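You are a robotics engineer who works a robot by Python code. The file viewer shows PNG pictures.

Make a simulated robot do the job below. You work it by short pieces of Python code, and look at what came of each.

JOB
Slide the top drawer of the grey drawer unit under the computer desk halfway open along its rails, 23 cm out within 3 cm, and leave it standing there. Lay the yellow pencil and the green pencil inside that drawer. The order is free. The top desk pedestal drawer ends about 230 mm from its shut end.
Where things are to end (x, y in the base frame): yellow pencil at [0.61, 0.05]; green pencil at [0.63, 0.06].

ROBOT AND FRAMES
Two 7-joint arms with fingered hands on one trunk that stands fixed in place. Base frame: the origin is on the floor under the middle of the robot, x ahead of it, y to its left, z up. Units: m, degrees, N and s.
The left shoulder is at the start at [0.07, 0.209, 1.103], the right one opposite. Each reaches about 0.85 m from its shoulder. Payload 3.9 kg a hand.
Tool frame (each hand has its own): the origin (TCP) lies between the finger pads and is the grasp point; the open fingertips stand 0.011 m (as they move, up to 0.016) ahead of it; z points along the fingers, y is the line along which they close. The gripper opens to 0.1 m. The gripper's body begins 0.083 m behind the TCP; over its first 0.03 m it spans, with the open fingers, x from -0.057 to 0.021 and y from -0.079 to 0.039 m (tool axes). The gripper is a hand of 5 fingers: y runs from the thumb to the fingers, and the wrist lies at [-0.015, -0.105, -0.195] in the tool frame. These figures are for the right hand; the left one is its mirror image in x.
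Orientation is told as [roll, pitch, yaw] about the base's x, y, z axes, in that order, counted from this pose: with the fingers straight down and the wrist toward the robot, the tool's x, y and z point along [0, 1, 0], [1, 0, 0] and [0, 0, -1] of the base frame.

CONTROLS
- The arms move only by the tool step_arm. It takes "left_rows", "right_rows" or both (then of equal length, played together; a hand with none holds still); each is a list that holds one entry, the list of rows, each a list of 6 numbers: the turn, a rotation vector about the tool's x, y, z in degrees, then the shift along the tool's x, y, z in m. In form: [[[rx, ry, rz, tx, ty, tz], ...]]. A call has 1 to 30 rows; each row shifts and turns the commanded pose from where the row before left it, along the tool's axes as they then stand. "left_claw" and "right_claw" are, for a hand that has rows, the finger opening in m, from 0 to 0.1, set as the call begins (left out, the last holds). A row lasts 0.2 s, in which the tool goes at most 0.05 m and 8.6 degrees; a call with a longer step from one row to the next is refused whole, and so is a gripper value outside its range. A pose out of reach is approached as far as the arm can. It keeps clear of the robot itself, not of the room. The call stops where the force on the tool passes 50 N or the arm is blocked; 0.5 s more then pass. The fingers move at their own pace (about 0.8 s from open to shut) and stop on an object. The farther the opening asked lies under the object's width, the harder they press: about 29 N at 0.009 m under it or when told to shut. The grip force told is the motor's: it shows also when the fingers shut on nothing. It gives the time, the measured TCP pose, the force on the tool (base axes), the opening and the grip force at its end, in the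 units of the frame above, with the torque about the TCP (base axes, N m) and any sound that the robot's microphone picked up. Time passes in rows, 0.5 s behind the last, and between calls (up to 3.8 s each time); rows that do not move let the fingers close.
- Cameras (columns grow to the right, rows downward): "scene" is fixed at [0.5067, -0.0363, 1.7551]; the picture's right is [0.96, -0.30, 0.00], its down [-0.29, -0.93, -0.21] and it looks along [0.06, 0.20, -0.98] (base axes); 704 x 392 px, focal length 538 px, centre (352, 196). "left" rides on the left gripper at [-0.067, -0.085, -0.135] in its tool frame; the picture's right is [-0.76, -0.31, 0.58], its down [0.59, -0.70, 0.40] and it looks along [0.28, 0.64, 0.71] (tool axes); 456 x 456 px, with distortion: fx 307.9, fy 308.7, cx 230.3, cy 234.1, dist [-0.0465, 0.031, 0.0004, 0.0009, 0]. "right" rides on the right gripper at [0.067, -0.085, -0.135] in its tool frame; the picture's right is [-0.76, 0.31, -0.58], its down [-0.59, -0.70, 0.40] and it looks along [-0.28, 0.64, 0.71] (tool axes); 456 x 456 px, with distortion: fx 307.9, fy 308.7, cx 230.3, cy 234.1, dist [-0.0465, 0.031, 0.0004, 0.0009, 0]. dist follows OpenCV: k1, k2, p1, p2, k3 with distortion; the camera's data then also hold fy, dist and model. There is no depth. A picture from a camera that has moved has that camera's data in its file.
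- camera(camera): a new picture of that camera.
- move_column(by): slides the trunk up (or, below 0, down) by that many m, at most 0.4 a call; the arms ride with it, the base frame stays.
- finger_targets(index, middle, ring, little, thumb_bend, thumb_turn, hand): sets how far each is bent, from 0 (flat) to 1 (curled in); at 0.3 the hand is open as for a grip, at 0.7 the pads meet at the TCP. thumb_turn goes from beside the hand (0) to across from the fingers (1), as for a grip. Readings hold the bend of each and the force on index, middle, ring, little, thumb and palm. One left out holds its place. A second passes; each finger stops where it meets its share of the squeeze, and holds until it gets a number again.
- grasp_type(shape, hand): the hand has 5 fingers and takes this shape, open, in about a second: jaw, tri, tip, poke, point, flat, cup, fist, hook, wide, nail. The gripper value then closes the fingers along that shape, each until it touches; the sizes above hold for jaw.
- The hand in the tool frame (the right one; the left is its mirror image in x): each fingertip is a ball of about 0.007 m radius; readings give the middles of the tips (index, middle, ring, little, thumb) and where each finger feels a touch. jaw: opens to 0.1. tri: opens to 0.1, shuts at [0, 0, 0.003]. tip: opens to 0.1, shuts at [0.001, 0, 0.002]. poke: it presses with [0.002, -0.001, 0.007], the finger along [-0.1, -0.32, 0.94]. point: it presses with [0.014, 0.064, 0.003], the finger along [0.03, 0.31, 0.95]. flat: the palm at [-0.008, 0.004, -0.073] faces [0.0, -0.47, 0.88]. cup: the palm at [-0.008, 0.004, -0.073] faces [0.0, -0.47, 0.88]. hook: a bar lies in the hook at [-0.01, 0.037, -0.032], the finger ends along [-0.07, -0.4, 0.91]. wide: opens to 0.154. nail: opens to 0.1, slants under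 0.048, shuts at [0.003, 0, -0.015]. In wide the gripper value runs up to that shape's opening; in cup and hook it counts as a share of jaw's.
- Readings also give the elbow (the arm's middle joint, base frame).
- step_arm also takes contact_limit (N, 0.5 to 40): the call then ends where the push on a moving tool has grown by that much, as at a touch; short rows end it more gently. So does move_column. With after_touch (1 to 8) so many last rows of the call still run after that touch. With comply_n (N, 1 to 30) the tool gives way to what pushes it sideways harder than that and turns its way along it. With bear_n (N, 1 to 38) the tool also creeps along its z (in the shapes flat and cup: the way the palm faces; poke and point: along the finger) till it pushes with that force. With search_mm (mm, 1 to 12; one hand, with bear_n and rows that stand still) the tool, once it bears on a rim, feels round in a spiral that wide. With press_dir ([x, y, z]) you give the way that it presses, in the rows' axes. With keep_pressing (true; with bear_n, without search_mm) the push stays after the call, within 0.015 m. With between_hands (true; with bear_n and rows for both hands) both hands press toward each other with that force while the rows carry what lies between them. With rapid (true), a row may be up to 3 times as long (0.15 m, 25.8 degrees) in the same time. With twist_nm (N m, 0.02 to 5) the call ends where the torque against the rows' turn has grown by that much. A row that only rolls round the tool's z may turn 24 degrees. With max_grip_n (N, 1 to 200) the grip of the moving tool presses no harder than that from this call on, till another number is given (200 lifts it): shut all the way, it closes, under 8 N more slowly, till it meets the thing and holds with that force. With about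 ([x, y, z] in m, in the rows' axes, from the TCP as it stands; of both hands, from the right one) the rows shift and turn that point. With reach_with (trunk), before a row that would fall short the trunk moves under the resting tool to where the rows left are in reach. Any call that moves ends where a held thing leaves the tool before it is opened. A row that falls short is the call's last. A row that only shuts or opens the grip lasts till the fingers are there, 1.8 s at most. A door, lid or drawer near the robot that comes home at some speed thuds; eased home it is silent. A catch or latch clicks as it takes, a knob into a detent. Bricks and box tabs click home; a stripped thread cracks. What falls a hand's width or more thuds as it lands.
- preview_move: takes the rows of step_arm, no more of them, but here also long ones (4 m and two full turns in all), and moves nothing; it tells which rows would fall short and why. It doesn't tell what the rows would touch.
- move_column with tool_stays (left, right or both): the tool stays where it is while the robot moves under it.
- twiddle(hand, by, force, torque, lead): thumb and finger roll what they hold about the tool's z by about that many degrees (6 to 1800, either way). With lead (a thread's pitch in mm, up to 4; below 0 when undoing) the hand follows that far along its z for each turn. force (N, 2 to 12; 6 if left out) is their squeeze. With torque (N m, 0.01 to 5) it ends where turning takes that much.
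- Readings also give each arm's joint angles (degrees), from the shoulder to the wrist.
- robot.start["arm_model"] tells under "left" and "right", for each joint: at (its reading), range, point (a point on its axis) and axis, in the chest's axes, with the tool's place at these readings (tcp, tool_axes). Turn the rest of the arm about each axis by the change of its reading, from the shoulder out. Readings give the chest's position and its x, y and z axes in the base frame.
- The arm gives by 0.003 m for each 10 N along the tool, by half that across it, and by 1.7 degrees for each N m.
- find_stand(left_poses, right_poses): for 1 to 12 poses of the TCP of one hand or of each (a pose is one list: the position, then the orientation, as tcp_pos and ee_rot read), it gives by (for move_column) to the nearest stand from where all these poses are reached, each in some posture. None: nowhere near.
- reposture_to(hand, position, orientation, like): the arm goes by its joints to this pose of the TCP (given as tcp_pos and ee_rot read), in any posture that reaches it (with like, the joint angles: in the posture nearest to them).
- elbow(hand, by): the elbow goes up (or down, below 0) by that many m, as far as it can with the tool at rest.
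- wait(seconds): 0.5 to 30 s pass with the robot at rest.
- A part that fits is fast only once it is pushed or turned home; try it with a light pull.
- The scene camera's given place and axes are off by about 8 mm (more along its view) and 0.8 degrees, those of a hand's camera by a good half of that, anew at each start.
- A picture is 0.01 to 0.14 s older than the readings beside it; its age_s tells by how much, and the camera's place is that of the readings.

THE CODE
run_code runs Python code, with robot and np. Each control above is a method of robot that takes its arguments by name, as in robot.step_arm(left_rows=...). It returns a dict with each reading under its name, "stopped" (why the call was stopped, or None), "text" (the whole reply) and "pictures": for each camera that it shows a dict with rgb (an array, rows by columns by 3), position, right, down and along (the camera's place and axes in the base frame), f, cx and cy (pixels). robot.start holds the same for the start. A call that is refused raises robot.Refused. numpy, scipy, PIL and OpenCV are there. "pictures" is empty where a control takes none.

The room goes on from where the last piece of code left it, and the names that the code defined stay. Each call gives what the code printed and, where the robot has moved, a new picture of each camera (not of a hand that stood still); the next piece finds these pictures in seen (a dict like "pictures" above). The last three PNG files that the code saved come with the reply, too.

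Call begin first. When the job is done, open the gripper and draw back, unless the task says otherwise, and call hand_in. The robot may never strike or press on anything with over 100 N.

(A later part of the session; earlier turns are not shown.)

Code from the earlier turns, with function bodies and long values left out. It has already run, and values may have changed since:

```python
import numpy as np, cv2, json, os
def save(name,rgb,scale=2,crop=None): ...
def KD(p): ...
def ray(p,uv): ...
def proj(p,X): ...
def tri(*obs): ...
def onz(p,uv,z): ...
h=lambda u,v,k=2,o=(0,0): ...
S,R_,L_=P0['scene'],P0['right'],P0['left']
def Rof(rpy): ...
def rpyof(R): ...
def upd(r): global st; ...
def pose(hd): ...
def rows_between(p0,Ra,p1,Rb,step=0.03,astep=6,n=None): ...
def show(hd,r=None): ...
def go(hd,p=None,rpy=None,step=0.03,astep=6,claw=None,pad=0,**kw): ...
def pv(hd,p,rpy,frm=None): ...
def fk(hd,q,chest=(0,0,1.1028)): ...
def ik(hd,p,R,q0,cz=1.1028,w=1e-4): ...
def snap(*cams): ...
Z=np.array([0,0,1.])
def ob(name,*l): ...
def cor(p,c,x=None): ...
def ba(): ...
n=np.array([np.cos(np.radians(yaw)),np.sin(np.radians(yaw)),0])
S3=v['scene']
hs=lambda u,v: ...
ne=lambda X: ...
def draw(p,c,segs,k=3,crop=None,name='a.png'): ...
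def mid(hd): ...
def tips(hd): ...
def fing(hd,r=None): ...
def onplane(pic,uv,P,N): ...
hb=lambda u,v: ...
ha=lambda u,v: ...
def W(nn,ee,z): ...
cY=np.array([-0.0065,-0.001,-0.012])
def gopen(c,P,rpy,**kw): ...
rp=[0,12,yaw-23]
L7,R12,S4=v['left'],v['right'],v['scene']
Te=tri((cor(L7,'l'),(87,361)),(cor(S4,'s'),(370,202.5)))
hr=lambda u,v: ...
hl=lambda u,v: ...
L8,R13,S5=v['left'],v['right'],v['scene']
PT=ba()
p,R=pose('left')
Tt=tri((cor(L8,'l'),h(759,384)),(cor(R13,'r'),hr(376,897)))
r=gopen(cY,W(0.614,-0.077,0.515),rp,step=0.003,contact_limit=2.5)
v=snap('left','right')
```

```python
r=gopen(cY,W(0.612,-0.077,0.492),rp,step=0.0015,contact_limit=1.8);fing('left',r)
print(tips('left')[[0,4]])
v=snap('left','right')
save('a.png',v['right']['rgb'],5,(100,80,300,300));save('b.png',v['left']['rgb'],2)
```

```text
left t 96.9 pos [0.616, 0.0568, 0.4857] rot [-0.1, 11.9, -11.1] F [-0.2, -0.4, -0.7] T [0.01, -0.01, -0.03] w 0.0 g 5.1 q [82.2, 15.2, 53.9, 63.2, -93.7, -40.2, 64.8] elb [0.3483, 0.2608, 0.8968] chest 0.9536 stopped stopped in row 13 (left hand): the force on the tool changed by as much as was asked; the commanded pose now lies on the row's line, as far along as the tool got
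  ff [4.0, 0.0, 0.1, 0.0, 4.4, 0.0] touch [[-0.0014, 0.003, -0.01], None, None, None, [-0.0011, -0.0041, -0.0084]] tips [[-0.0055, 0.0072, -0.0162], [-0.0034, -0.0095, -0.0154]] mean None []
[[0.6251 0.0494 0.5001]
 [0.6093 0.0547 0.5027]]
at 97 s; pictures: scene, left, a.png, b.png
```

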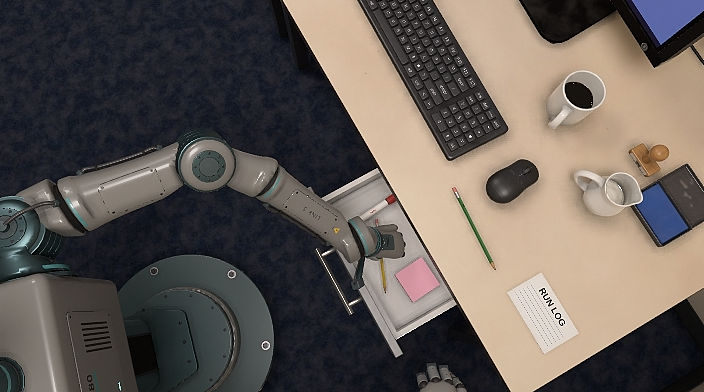

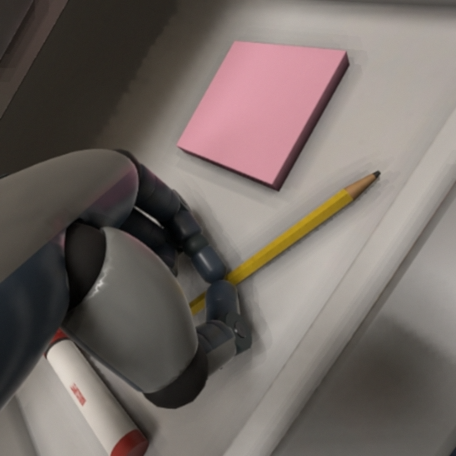

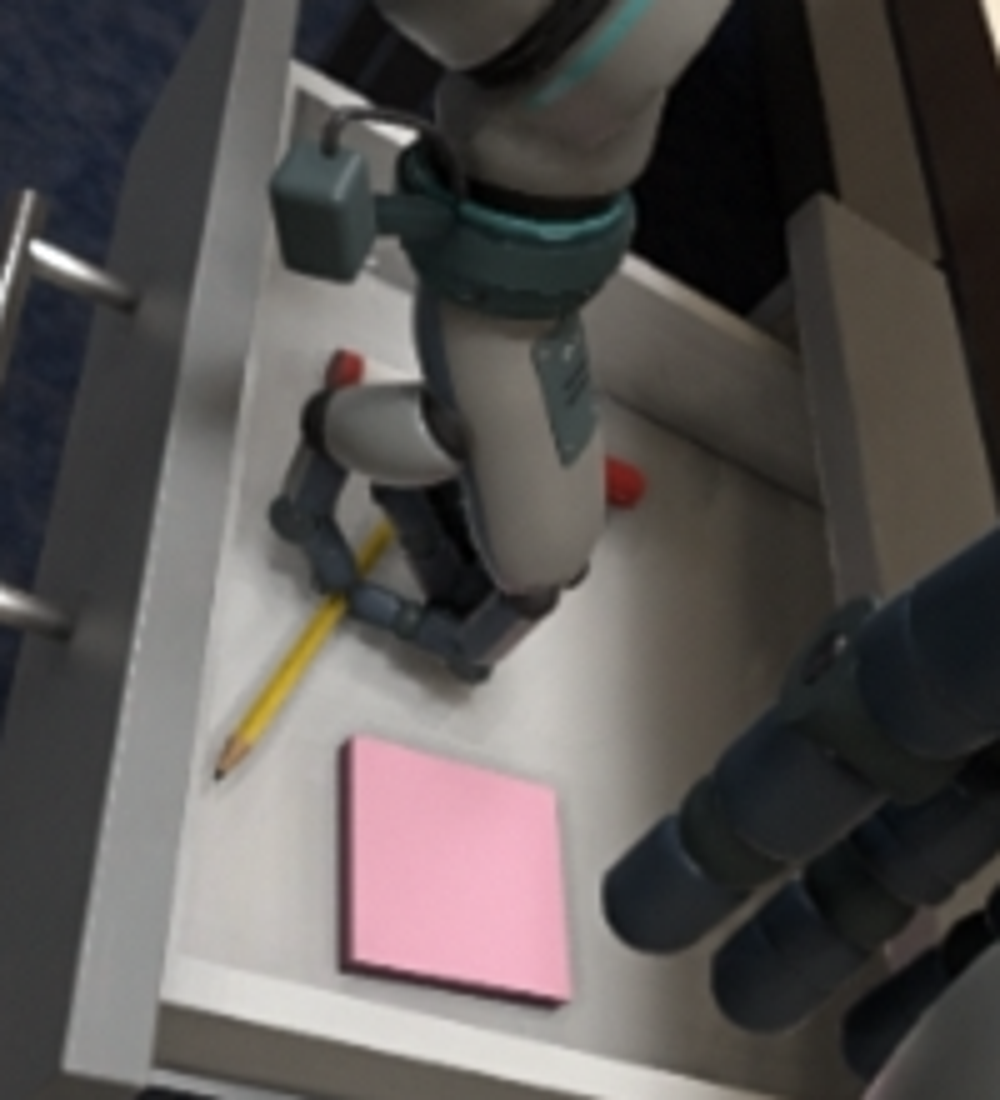

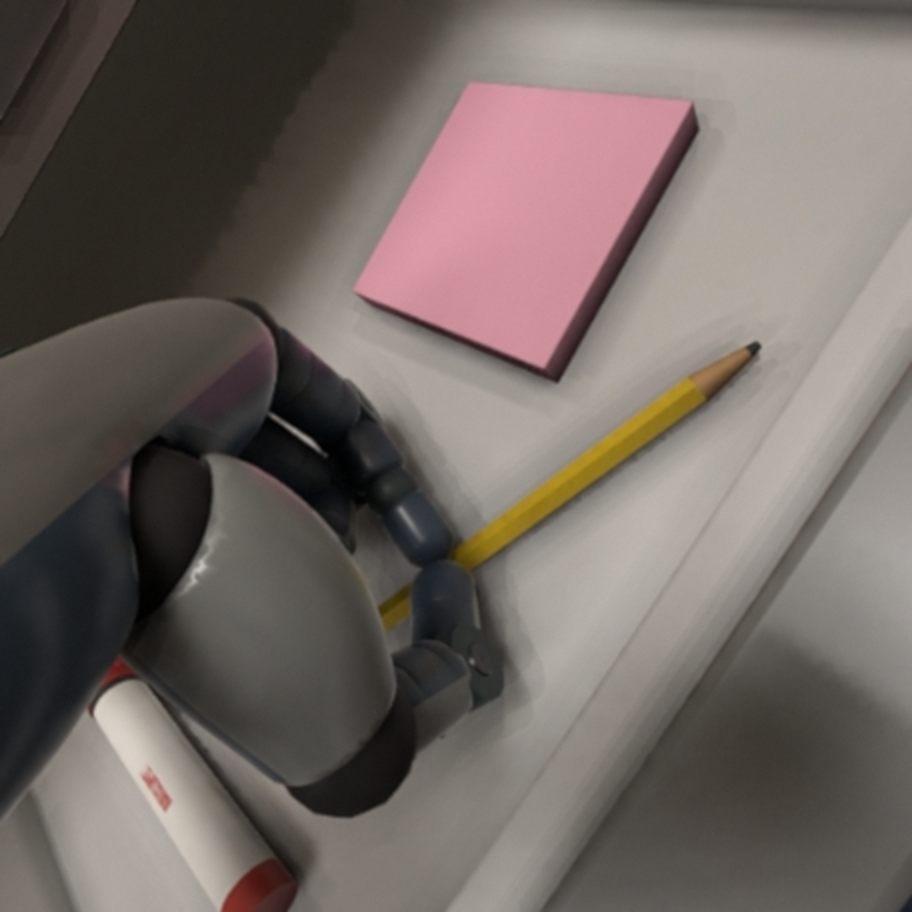

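```python
r=upd(robot.step_arm(left_rows=[[[0]*6]*5],left_claw=0.013));show('left',r);fing('left',r)
v=snap('left');save('c.png',v['left']['rgb'],2)
p,R=pose('left')
r=go('left',p+Z*0.025,None,step=0.003,contact_limit=4);fing('left',r)
r=go('left',p+Z*0.06+n*0.003,None,step=0.005,contact_limit=4);fing('left',r)
v=snap('left','right','scene')
save('a.png',v['right']['rgb'],5,(100,80,300,300));save('b.png',v['left']['rgb'],2)
```

```text
left t 98.8 pos [0.6152, 0.0569, 0.4857] rot [-0.1, 11.9, -11.1] F [-0.7, 0.0, 2.1] T [-0.03, -0.05, 0.0] w 0.0134 g 0.1 q [82.5, 14.7, 52.8, 62.9, -93.2, -39.3, 64.8] elb [0.3503, 0.2614, 0.904] chest 0.9551 stopped None
  ff [1.6, 0.1, 0.0, 0.0, 0.0, 0.1] touch [[-0.0074, 0.0129, -0.0062], None, None, None, None] tips [[-0.0024, 0.0145, -0.0149], [-0.0024, -0.0157, -0.0144]] mean [-0.23, 0.13, 0.93] []
left t 100.9 pos [0.6174, 0.0584, 0.5117] rot [-0.1, 11.9, -11.1] F [-0.4, 0.0, 0.7] T [-0.01, 0.0, 0.03] w 0.0133 g 0.1 q [86.3, 16.4, 52.4, 67.1, -91.9, -41.1, 66.0] elb [0.3505, 0.2688, 0.9186] chest 0.9551 stopped None
  ff [0.0, 0.0, 0.0, 0.1, 0.1, 0.0] touch None tips [[-0.0027, 0.0142, -0.0138], [-0.0024, -0.0157, -0.0144]] mean None []
left t 102.7 pos [0.6154, 0.0576, 0.5448] rot [-0.1, 11.9, -11.1] F [0.4, -0.7, 0.3] T [0.03, 0.0, 0.02] w 0.0133 g 0.1 q [91.3, 18.3, 52.2, 72.2, -89.4, -43.7, 67.0] elb [0.3513, 0.2764, 0.9457] chest 0.9551 stopped None
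  ff [0.0, 0.0, 0.1, 0.0, 0.0, 0.0] touch None tips [[-0.0027, 0.0142, -0.0138], [-0.0024, -0.0157, -0.0144]] mean None []
at 103 s; pictures: scene, left, c.png, a.png, b.png
```

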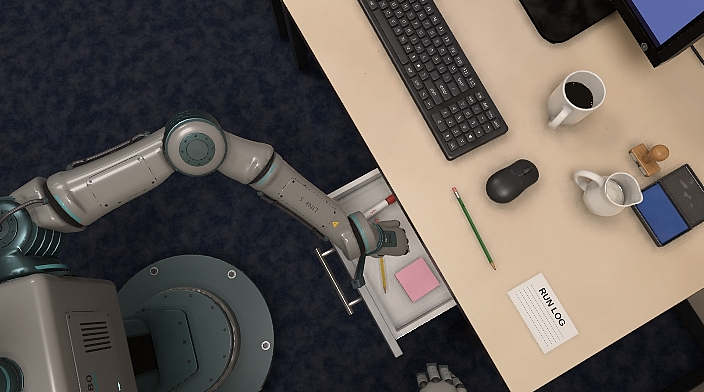

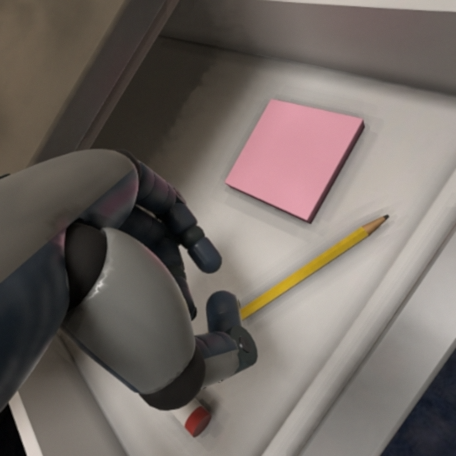

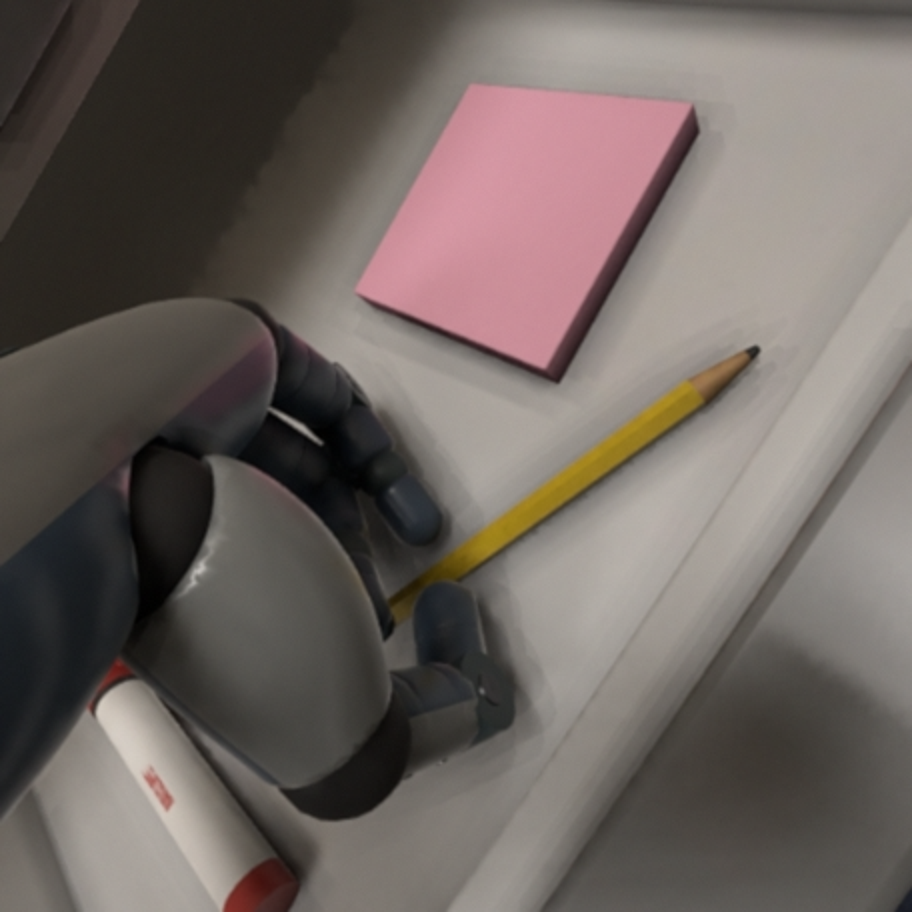

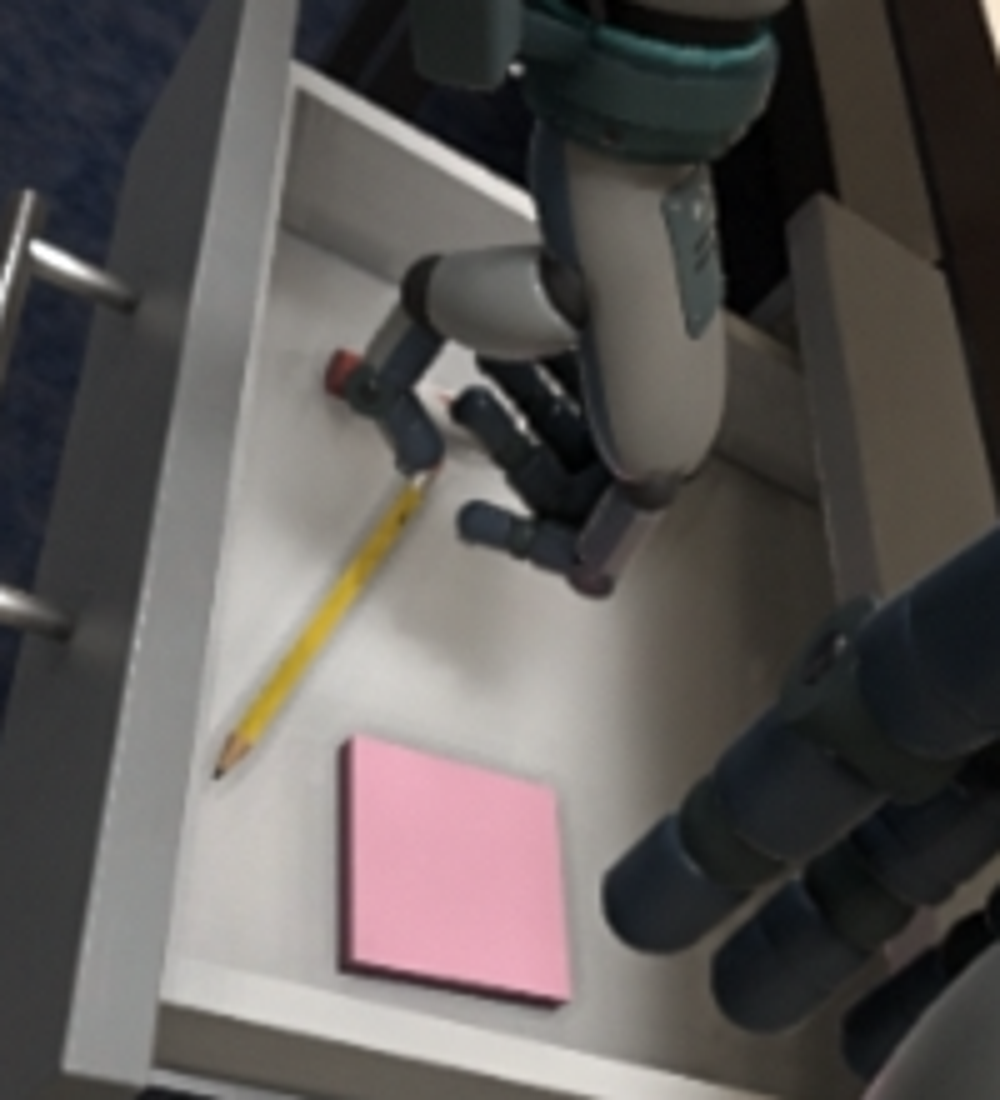

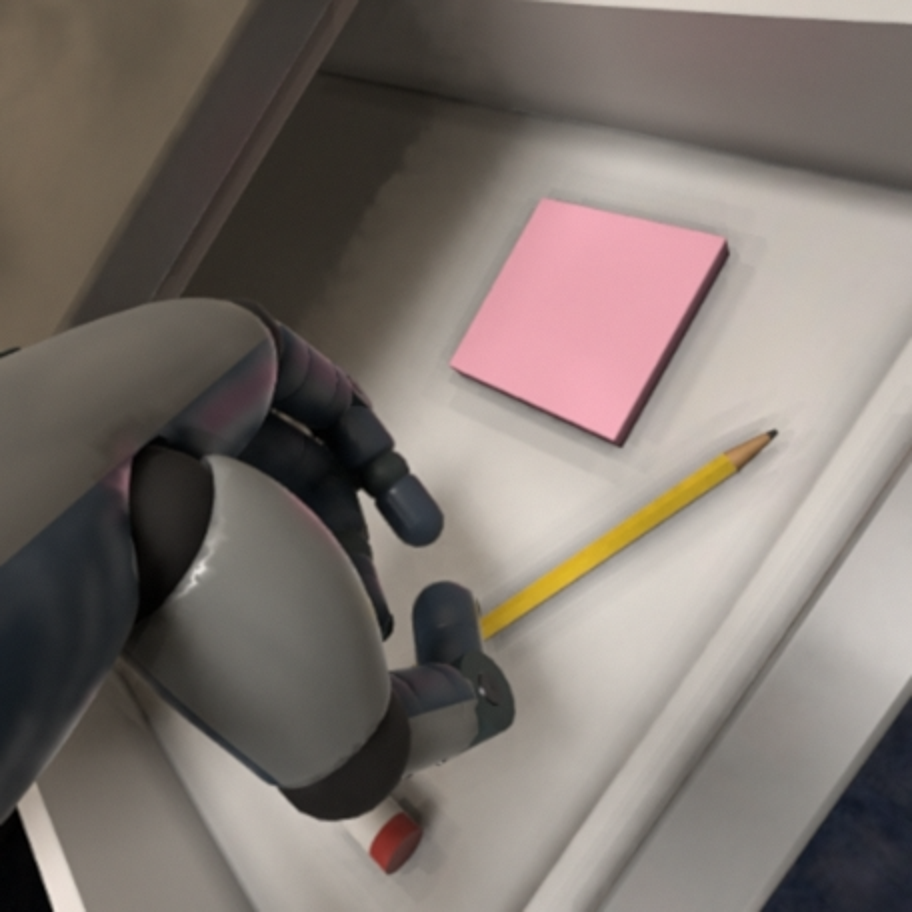

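```python
r=gopen(cY,W(0.612,-0.077,0.612),rp,step=0.012)
r=gopen(cY,W(0.572,-0.077,0.652),rp,step=0.01)
r=gopen(cY,W(0.572,-0.077,0.81),rp,step=0.02,claw=0.018,pad=1)
v=snap('left','right','scene');L9,R14=v['left'],v['right']
save('a.png',R14['rgb'],5,(100,80,300,300));save('b.png',L9['rgb'],2)
gc=(PT['gE']+PT['gT'])/2;dg=PT['gE']-PT['gT'];dg/=np.linalg.norm(dg);gy=np.degrees(np.arctan2(-dg[0],dg[1]));print(gc,gy)
m=mid('left');print(m)
for pit in [0,-3,-5,-8]:
    Rq=Rof([0,pit,gy]);P=gc+dg*0.002-Rq@m+Z*0.003
    p0,Ra=pose('left')
    rows=rows_between(p0,Ra,P+Z*0.05,Rq,0.03,6)+rows_between(P+Z*0.05,Rq,P,Rq,0.01)
    print(pit,len(rows),robot.preview_move(left_rows=[rows])['text'])
```

```text
left t 104.1 pos [0.6159, 0.0572, 0.6008] rot [-0.1, 11.9, -11.1] F [0.1, 0.4, 0.6] T [0.02, 0.0, 0.01] w 0.0133 g 0.1 q [97.7, 21.5, 54.1, 78.3, -85.2, -49.1, 67.4] elb [0.3487, 0.293, 0.9766] chest 0.9562 stopped None
left t 105.6 pos [0.5758, 0.0494, 0.6402] rot [0.2, 12.2, -11.0] F [0.2, 0.1, -1.0] T [-0.01, -0.01, 0.01] w 0.0133 g 0.0 q [106.0, 25.5, 53.1, 92.0, -85.6, -53.6, 76.2] elb [0.335, 0.3128, 1.0077] chest 0.9543 stopped None
left t 107.6 pos [0.575, 0.0476, 0.7977] rot [0.2, 12.2, -11.0] F [-0.1, -1.3, 0.2] T [-0.03, 0.03, -0.03] w 0.0171 g 0.1 q [120.7, 29.5, 60.6, 94.2, -64.3, -69.9, 70.4] elb [0.3048, 0.3305, 1.0776] chest 0.955 stopped None
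[0.7822 0.0327 0.7435] 8.601982584309386
[-0.003   0.     -0.0149]
0 13 every row is in reach
left fingertips at the last pose, as now bent (base frame): [[0.797, 0.037, 0.747], [0.768, 0.044, 0.765], [0.761, 0.058, 0.774], [0.761, 0.068, 0.782], [0.765, 0.032, 0.748]]
-3 13 every row is in reach
left fingertips at the last pose, as now bent (base frame): [[0.797, 0.037, 0.748], [0.767, 0.044, 0.764], [0.759, 0.057, 0.773], [0.759, 0.067, 0.781], [0.766, 0.032, 0.747]]
-5 13 every row is in reach
left fingertips at the last pose, as now bent (base frame): [[0.797, 0.037, 0.748], [0.766, 0.044, 0.764], [0.759, 0.057, 0.772], [0.758, 0.067, 0.78], [0.766, 0.032, 0.746]]
-8 13 every row is in reach
left fingertips at the last pose, as now bent (base frame): [[0.797, 0.036, 0.749], [0.765, 0.044, 0.763], [0.757, 0.057, 0.771], [0.756, 0.067, 0.779], [0.766, 0.032, 0.745]]
at 108 s; pictures: scene, left, a.png, b.png
```

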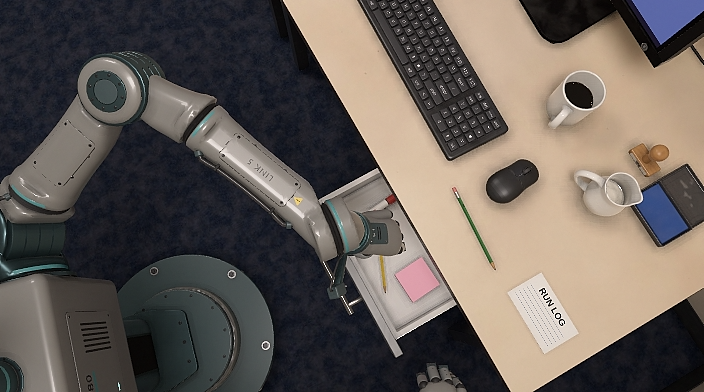

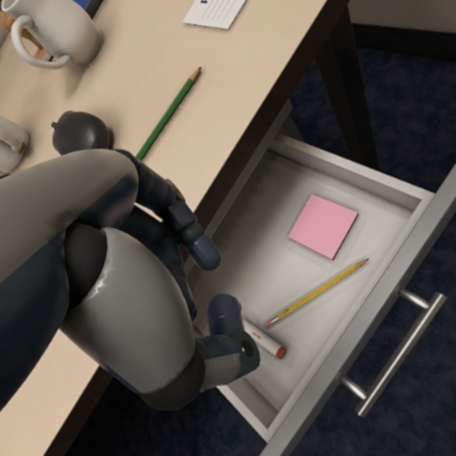

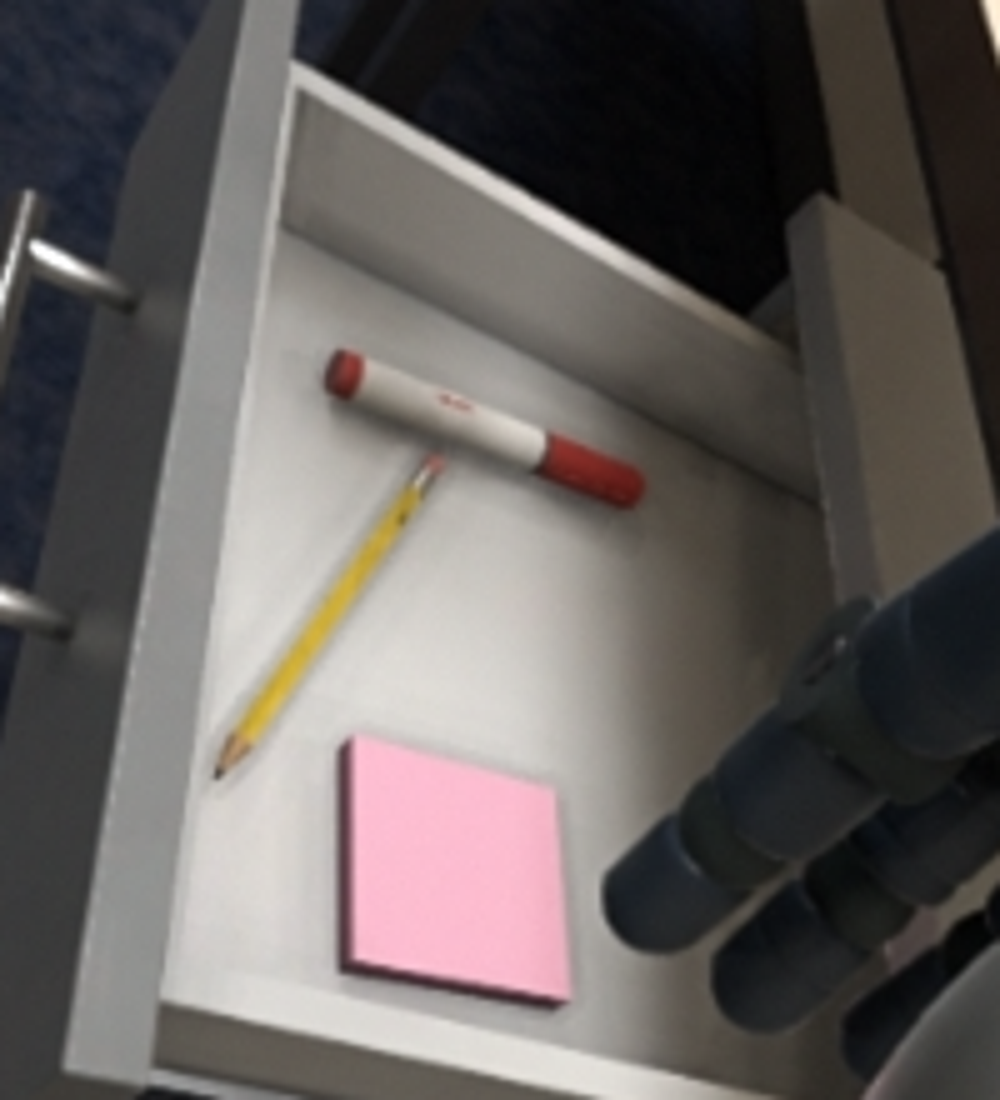

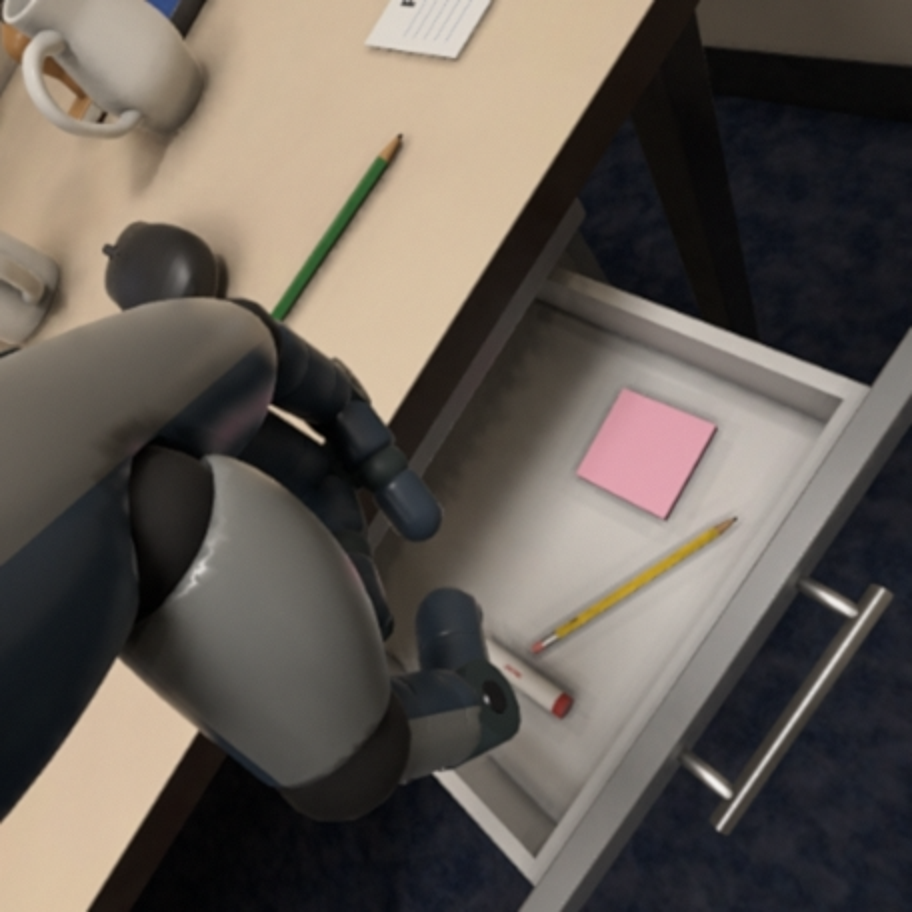

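```python
h5=lambda u,v:h(u,v,5,(100,80))
YT=tri((cor(L9,'l'),h(737,518)),(cor(R14,'r'),h5(216,779)));YE=tri((cor(L9,'l'),h(533,651)),(cor(R14,'r'),h5(440,457)))
print(YT,YE,(YT[0]+YE[0])/2,ne(YT[0]),ne(YE[0]))
ob('gT',('l',L9,h(402,134)))
def campose(hd,P,rpy):
    R=Rof(rpy);sx=1 if hd=='right' else -1
    q=dict(R_);q.update(position=np.array(P)+R@np.array([.067*sx,-.085,-.135]),right=R@np.array([-.76,.31*sx,-.58*sx]),down=R@np.array([-.59*sx,-.70,.40]),along=R@np.array([-.28*sx,.64,.71]));return q
for P,rq in [([0.66,-0.20,0.82],[0,-10,65]),([0.66,-0.20,0.82],[0,-5,65]),([0.68,-0.20,0.80],[0,-15,70])]:
    print(proj(campose('right',P,rq),[gc,gc+Z*0.08,W(0.83,-0.09,0.76)]).round(0).tolist())
go('right',[0.60,-0.22,0.82],[0,-5,75],step=0.025)
pv('right',[0.67,-0.20,0.82],[0,-10,65])
go('right',[0.67,-0.20,0.82],[0,-10,65],step=0.02)
Rq=Rof([0,-4,gy])
r=go('left',gc-Rq@mid('left')+Z*0.075,Rq,step=0.02,astep=4)
r=go('left',gc-Rq@mid('left')+Z*0.03,Rq,step=0.005,contact_limit=3,pad=1)
print(tips('left'),r['chest position'],r['chest axes'])
v=snap('left','right','scene')
save('a.png',v['left']['rgb'],2);save('b.png',v['right']['rgb'],4,(100,0,350,230));save('c.png',v['scene']['rgb'],5,(410,140,570,290))
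```

```text
(array([ 0.5997, -0.0364,  0.4946]), array([0.0008, 0.0008])) (array([0.632 , 0.1368, 0.4949]), array([0.0009, 0.0009])) [0.6158 0.0502 0.4948] [ 0.5793 -0.1593  0.4946] [0.6466 0.0035 0.4949]
[[241.0, 173.0], [284.0, 131.0], [267.0, 155.0]]
[[253.0, 160.0], [298.0, 118.0], [281.0, 141.0]]
[[240.0, 181.0], [284.0, 137.0], [267.0, 168.0]]
right t 108.9 pos [0.5995, -0.2184, 0.8204] rot [-0.1, -4.8, 74.9] F [-1.1, -0.2, 0.5] T [-0.02, -0.02, 0.0] w 0.0357 g 0.1 q [124.7, 47.2, 43.8, 75.3, -2.0, -71.7, -53.9] elb [0.2586, -0.4094, 1.0594] chest 0.955 stopped None
every row is in reach
right fingertips at the last pose, as now bent (base frame): [[0.676, -0.175, 0.82], [0.692, -0.182, 0.82], [0.707, -0.189, 0.824], [0.72, -0.196, 0.836], [0.661, -0.223, 0.812]]
right t 110.1 pos [0.6715, -0.2004, 0.8196] rot [0.2, -10.2, 65.3] F [0.5, 0.2, 0.5] T [0.01, 0.01, 0.02] w 0.0357 g 0.0 q [115.3, 38.4, 47.8, 59.6, 4.1, -66.9, -54.0] elb [0.2964, -0.3682, 1.04] chest 0.955 stopped None
left t 112.8 pos [0.782, 0.0363, 0.8055] rot [-0.2, -4.2, 8.4] F [-0.2, 0.4, 0.2] T [-0.01, -0.01, 0.05] w 0.0171 g 0.1 q [102.4, -1.4, 60.3, 32.1, -70.0, -63.7, 65.2] elb [0.3552, 0.1771, 1.001] chest 0.9551 stopped None
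left t 115.3 pos [0.7828, 0.0359, 0.7602] rot [-0.1, -4.3, 8.8] F [0.3, 0.5, -0.2] T [0.01, 0.02, 0.0] w 0.0171 g 0.2 q [98.8, -2.3, 56.6, 31.8, -72.0, -58.8, 67.0] elb [0.3575, 0.1726, 0.9827] chest 0.9551 stopped None
[[0.798  0.0352 0.776 ]
 [0.7672 0.0419 0.791 ]
 [0.76   0.0556 0.7997]
 [0.7601 0.0656 0.8076]
 [0.7663 0.0303 0.7742]] [0.0006, -0.0004, 0.9551] [[1.0, 0.0, 0.0001], [0.0, 1.0, 0.0], [-0.0001, 0.0, 1.0]]
at 115 s; pictures: scene, right, left, a.png, b.png, c.png
```

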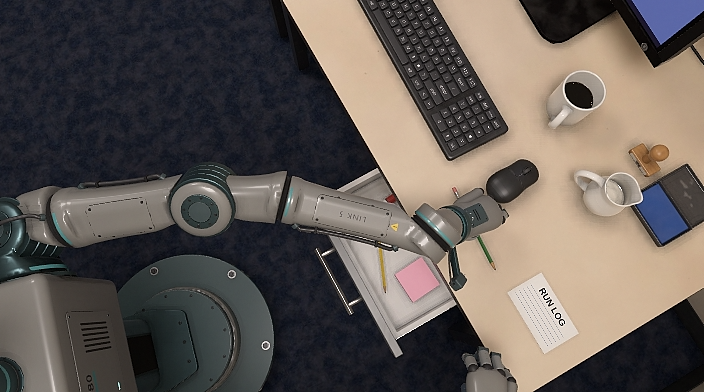

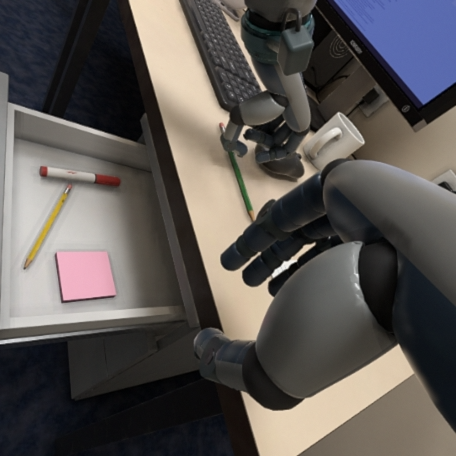

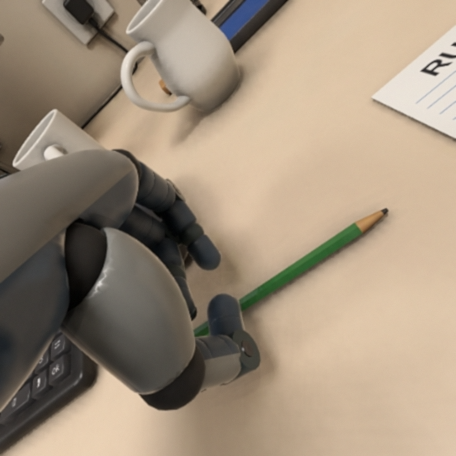

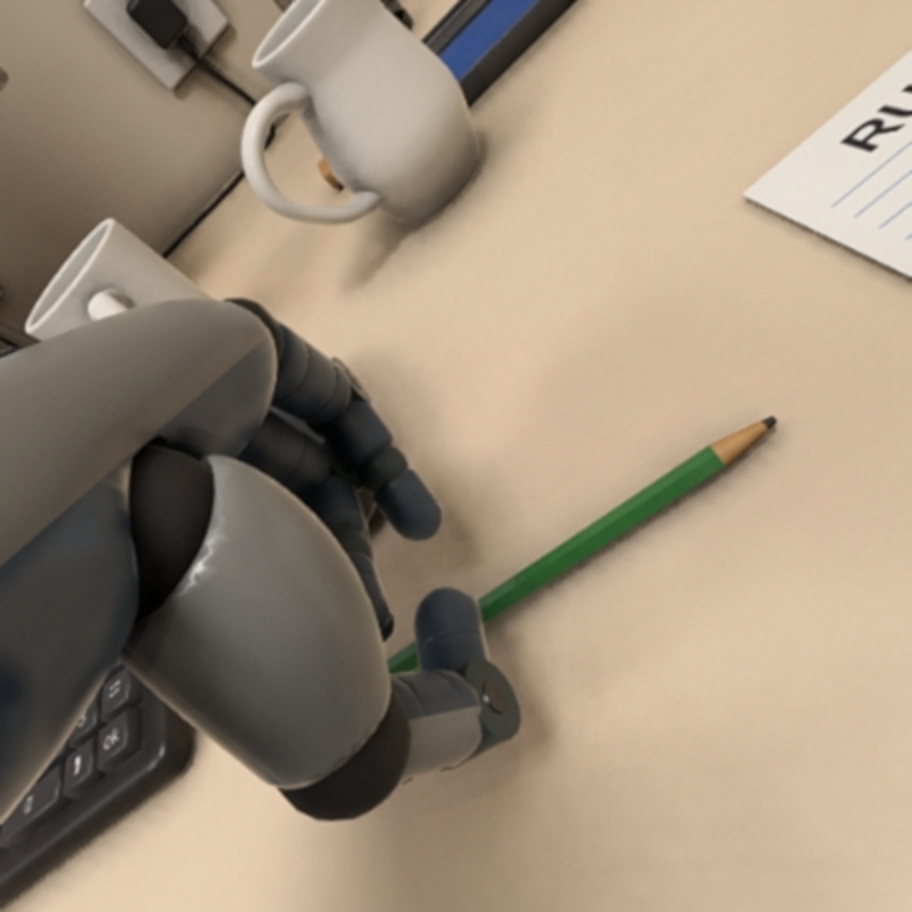

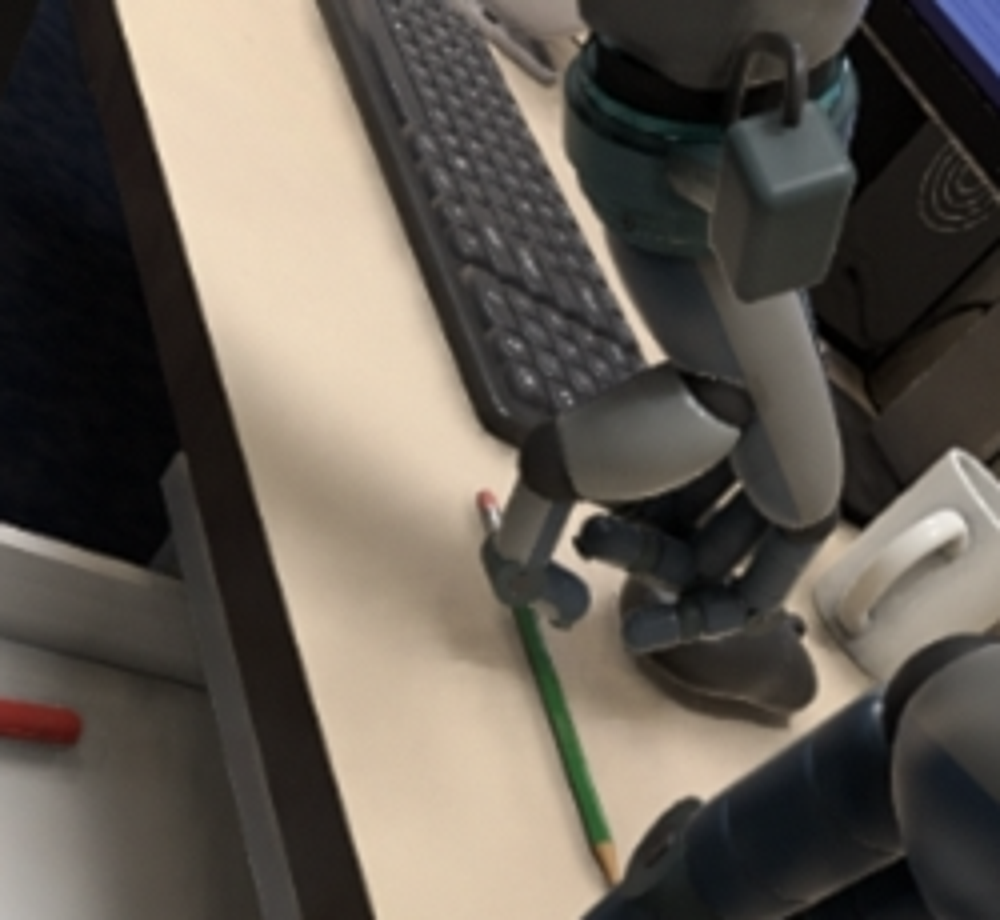

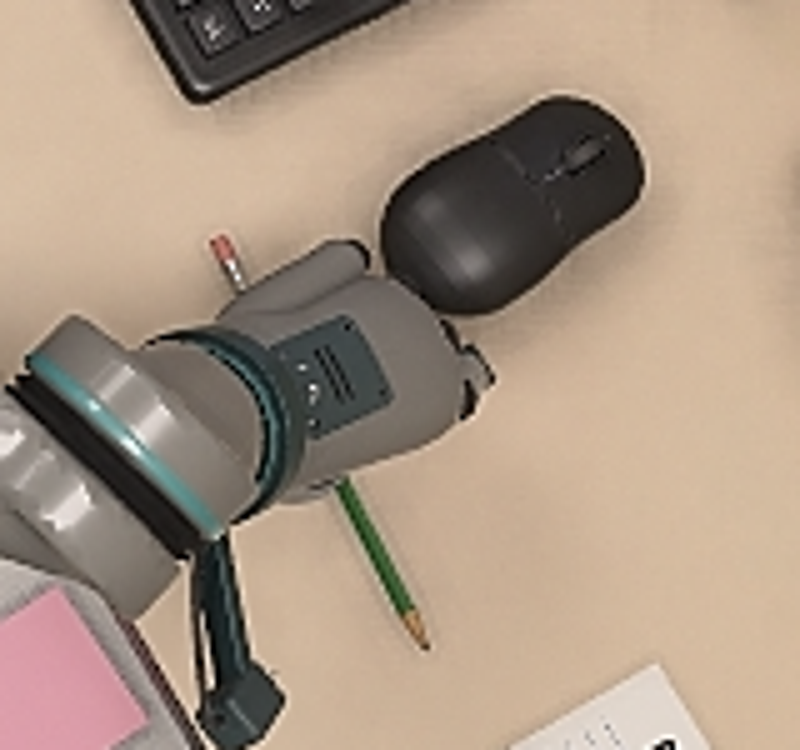

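```python
L10,R15=v['left'],v['right']
ob('gT',('l',L10,h(775,421)));ob('gE',('r',R15,h(484,492,4,(100,0))))
PT=ba()
p,R=pose('left')
for k in ['gE','gT']: print(PT[k],R.T@(PT[k]-p))
A=[onz(cor(L10,'l'),h(*uv),0.7437) for uv in [(490,606),(717,459),(775,421)]]
print(A,[R.T@(a-p) for a in A])
gc=(PT['gE']+PT['gT'])/2
dg=A[0]-A[1];dg/=np.linalg.norm(dg);print(gc,np.degrees(np.arctan2(-dg[0],dg[1])))
gc2=A[0]+dg*((gc-A[0])@dg);print(gc2)
Rq=Rof([0,-2,gy]);m=mid('left')
r=go('left',gc2-Rq@m+Z*0.012,Rq,step=0.004,contact_limit=3,pad=1);print(tips('left')[[0,4]])
if not r['stopped']:
    p,R=pose('left')
    r=go('left',gc2-Rq@m-Z*0.002,Rq,step=0.001,contact_limit=2.5);fing('left',r)
print(tips('left')[[0,4]])
v=snap('left','right','scene')
save('a.png',v['left']['rgb'],3,(130,150,430,420));save('b.png',v['right']['rgb'],4,(100,0,350,230));save('c.png',v['scene']['rgb'],5,(410,140,570,290))
```

```text
s [-0.985   0.2358 -0.664 ] [ 0.0046 -0.0056 -0.0054]
r [-0.6329 -0.1338 -0.1289] [-0.0004 -0.004   0.0063]
l [ 0.5373  0.5293 -0.446 ] [0.0005 0.0013 0.0044]
rms 0.7556597897869256 [('fTL', 'r', [-4.5, -3.0]), ('gE', 'r', [-1.2, -1.9]), ('p3', 'r', [-0.9, -1.9]), ('rimR', 's', [1.3, 2.3])]
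[0.7693 0.1187 0.7443] [ 0.0839 -0.0019  0.0157]
[ 0.7943 -0.054   0.7437] [-0.0905 -0.0036  0.0164]
[array([0.7828, 0.0346, 0.7437]), array([ 0.7922, -0.038 ,  0.7437]), array([ 0.7944, -0.0541,  0.7437])] [array([-0.0013, -0.0015,  0.0164]), array([-0.0744, -0.0032,  0.0164]), array([-0.0907, -0.0036,  0.0164])]
[0.7818 0.0324 0.744 ] 7.416028402082453
[0.783  0.0325 0.7437]
left t 116.7 pos [0.7827, 0.0359, 0.7412] rot [-0.1, -1.9, 8.3] F [-0.4, 0.3, -0.6] T [0.02, -0.03, 0.04] w 0.0171 g 0.0 q [94.0, -6.3, 58.7, 21.7, -68.6, -60.2, 60.1] elb [0.3565, 0.1534, 0.96] chest 0.9551 stopped None
[[0.7986 0.0352 0.7563]
 [0.7667 0.0306 0.7559]]
left t 119.1 pos [0.7827, 0.0358, 0.7338] rot [0.0, -1.9, 8.3] F [-0.3, -0.3, -0.1] T [-0.01, -0.01, -0.05] w 0.0181 g 0.1 q [92.8, -7.2, 58.5, 19.7, -68.4, -59.7, 59.1] elb [0.3541, 0.1509, 0.9543] chest 0.9551 stopped stopped in row 9 (left hand): the force on the tool changed by as much as was asked; the commanded pose now lies on the row's line, as far along as the tool got
  ff [0.4, 0.1, 0.0, 0.1, 0.0, 0.0] touch [[-0.0059, 0.0157, -0.0064], None, None, None, None] tips [[-0.0036, 0.0162, -0.0143], [-0.003, -0.0161, -0.0152]] mean None []
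[[0.7988 0.0345 0.7486]
 [0.7667 0.0304 0.7485]]
at 119 s; pictures: scene, left, a.png, b.png, c.png
```

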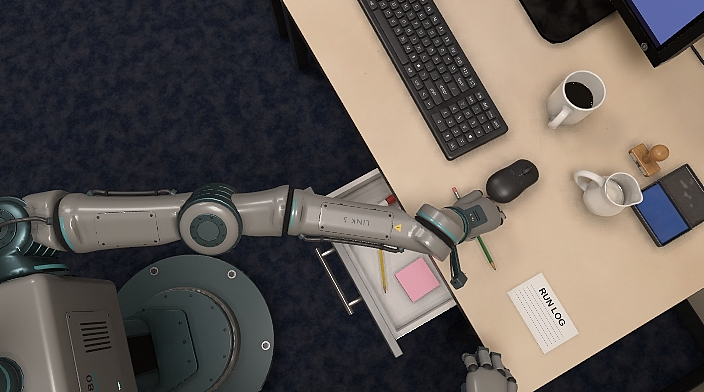

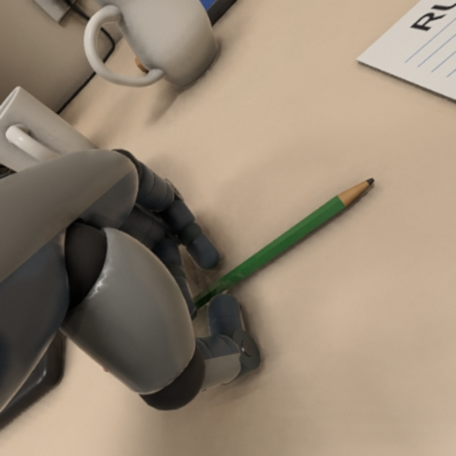

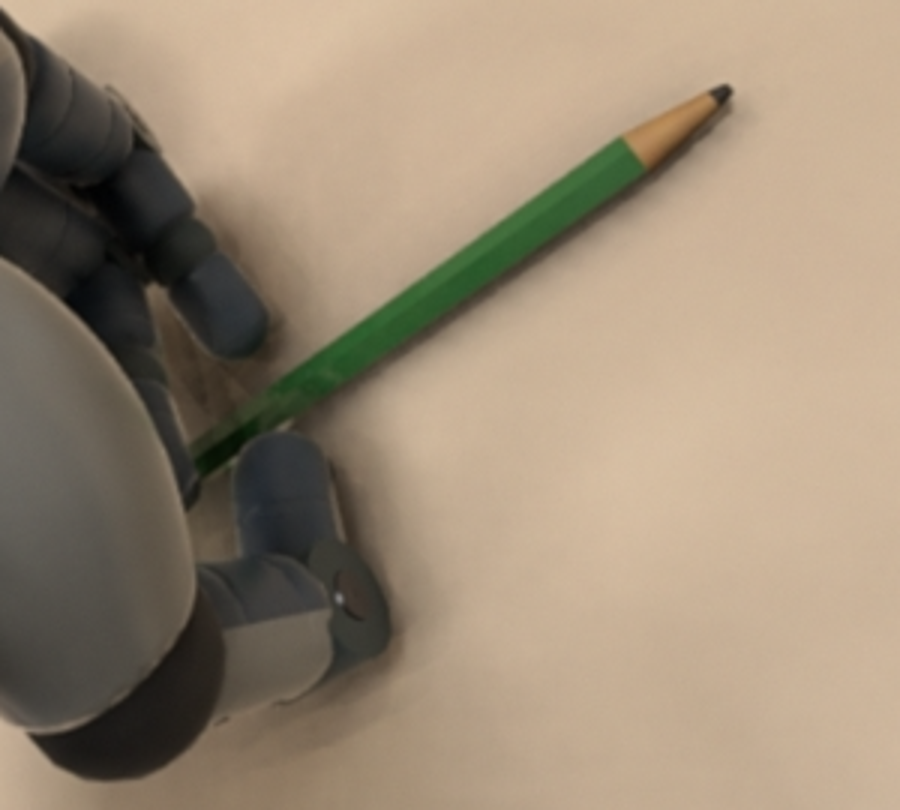

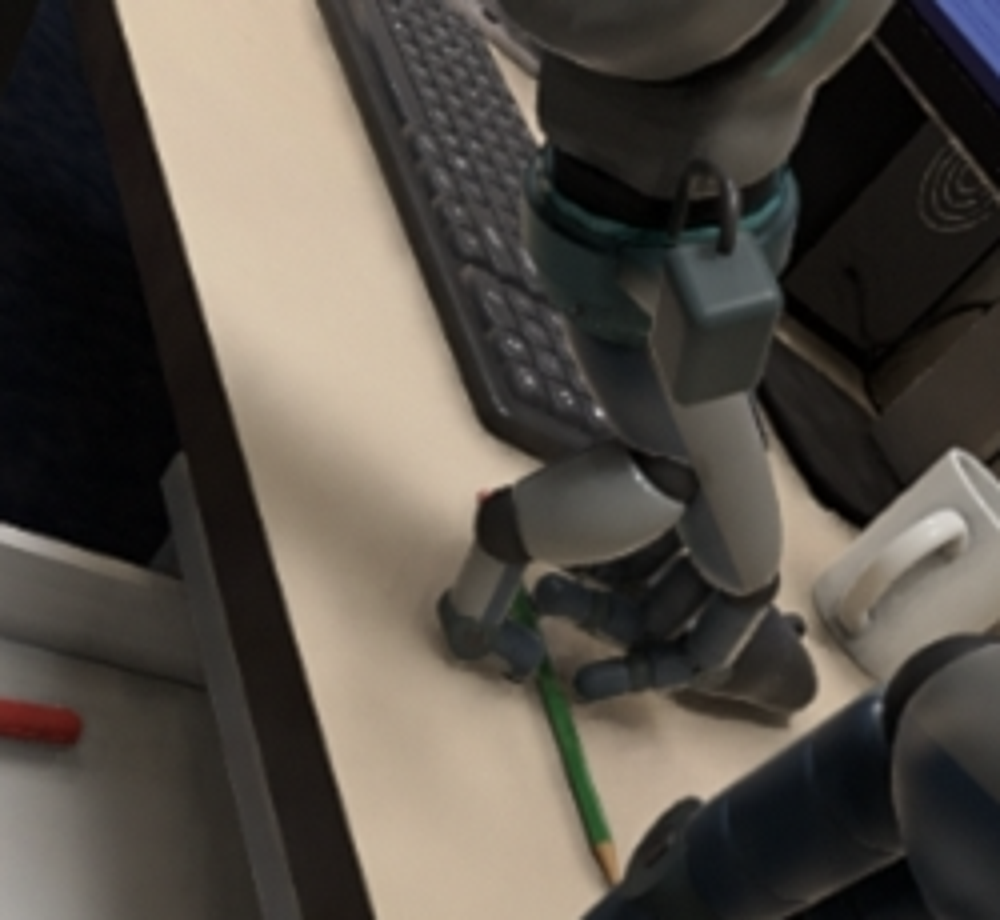

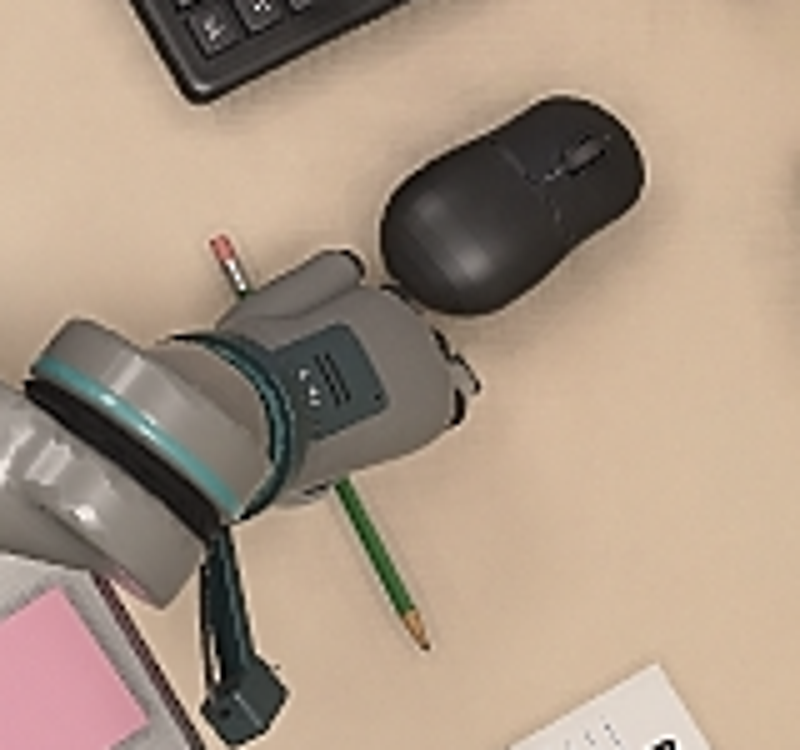

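```python
r=upd(robot.step_arm(left_rows=[[[0]*6]*5],bear_n=3));show('left',r);fing('left',r)
r=upd(robot.step_arm(left_rows=[[[0]*6]*6],left_claw=0.0,max_grip_n=5,bear_n=3));show('left',r);fing('left',r)
r=upd(robot.step_arm(left_rows=[[[0,0,0,0,0,-0.008]]*4+[[0]*6]*2]));show('left',r);fing('left',r)
v=snap('left','right','scene')
save('a.png',v['left']['rgb'],3,(130,150,430,420));save('b.png',v['right']['rgb'],4,(100,0,350,230))
```

```text
left t 120.2 pos [0.783, 0.0361, 0.7338] rot [-0.1, -2.1, 8.5] F [1.1, 0.8, 3.8] T [-0.04, -0.01, 0.02] w 0.0175 g 0.1 q [92.7, -7.3, 58.4, 19.3, -68.4, -59.6, 58.9] elb [0.352, 0.1464, 0.9524] chest 0.9551 stopped None
  ff [2.6, 0.1, 0.1, 0.1, 1.1, 0.0] touch [[-0.0057, 0.0151, -0.0068], None, None, None, [0.002, -0.0183, -0.0073]] tips [[-0.0034, 0.0157, -0.0139], [-0.0023, -0.0166, -0.0147]] mean [0.52, 0.12, 2.75] []
left t 122.0 pos [0.782, 0.0353, 0.7321] rot [-0.1, -1.9, 8.4] F [0.0, -0.6, 3.4] T [0.0, 0.02, -0.01] w 0.0012 g 5.4 q [92.8, -7.0, 58.2, 20.1, -68.5, -59.5, 59.4] elb [0.3498, 0.1486, 0.9525] chest 0.9551 stopped None
  ff [4.6, 0.0, 0.0, 0.1, 5.4, 0.1] touch [[-0.0036, 0.0032, -0.0132], None, None, None, [-0.0034, -0.0037, -0.0131]] tips [[-0.0046, 0.0069, -0.0165], [-0.003, -0.0081, -0.0164]] mean [-0.13, -0.06, 2.68] []
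left t 123.3 pos [0.7808, 0.0358, 0.7624] rot [0.0, -1.9, 8.3] F [0.0, 0.1, 1.3] T [0.0, -0.01, 0.0] w 0.0003 g 5.0 q [96.7, -5.6, 58.3, 23.4, -66.6, -62.1, 60.5] elb [0.3546, 0.157, 0.9753] chest 0.9551 stopped None
  ff [3.6, 0.0, 0.0, 0.1, 3.6, 0.0] touch [[-0.0021, 0.0034, -0.0119], None, None, None, [-0.0013, -0.0039, -0.0105]] tips [[-0.0048, 0.0066, -0.0157], [-0.003, -0.0081, -0.0164]] mean [-0.17, -0.25, 0.09] []
at 123 s; pictures: scene, left, a.png, b.png
```

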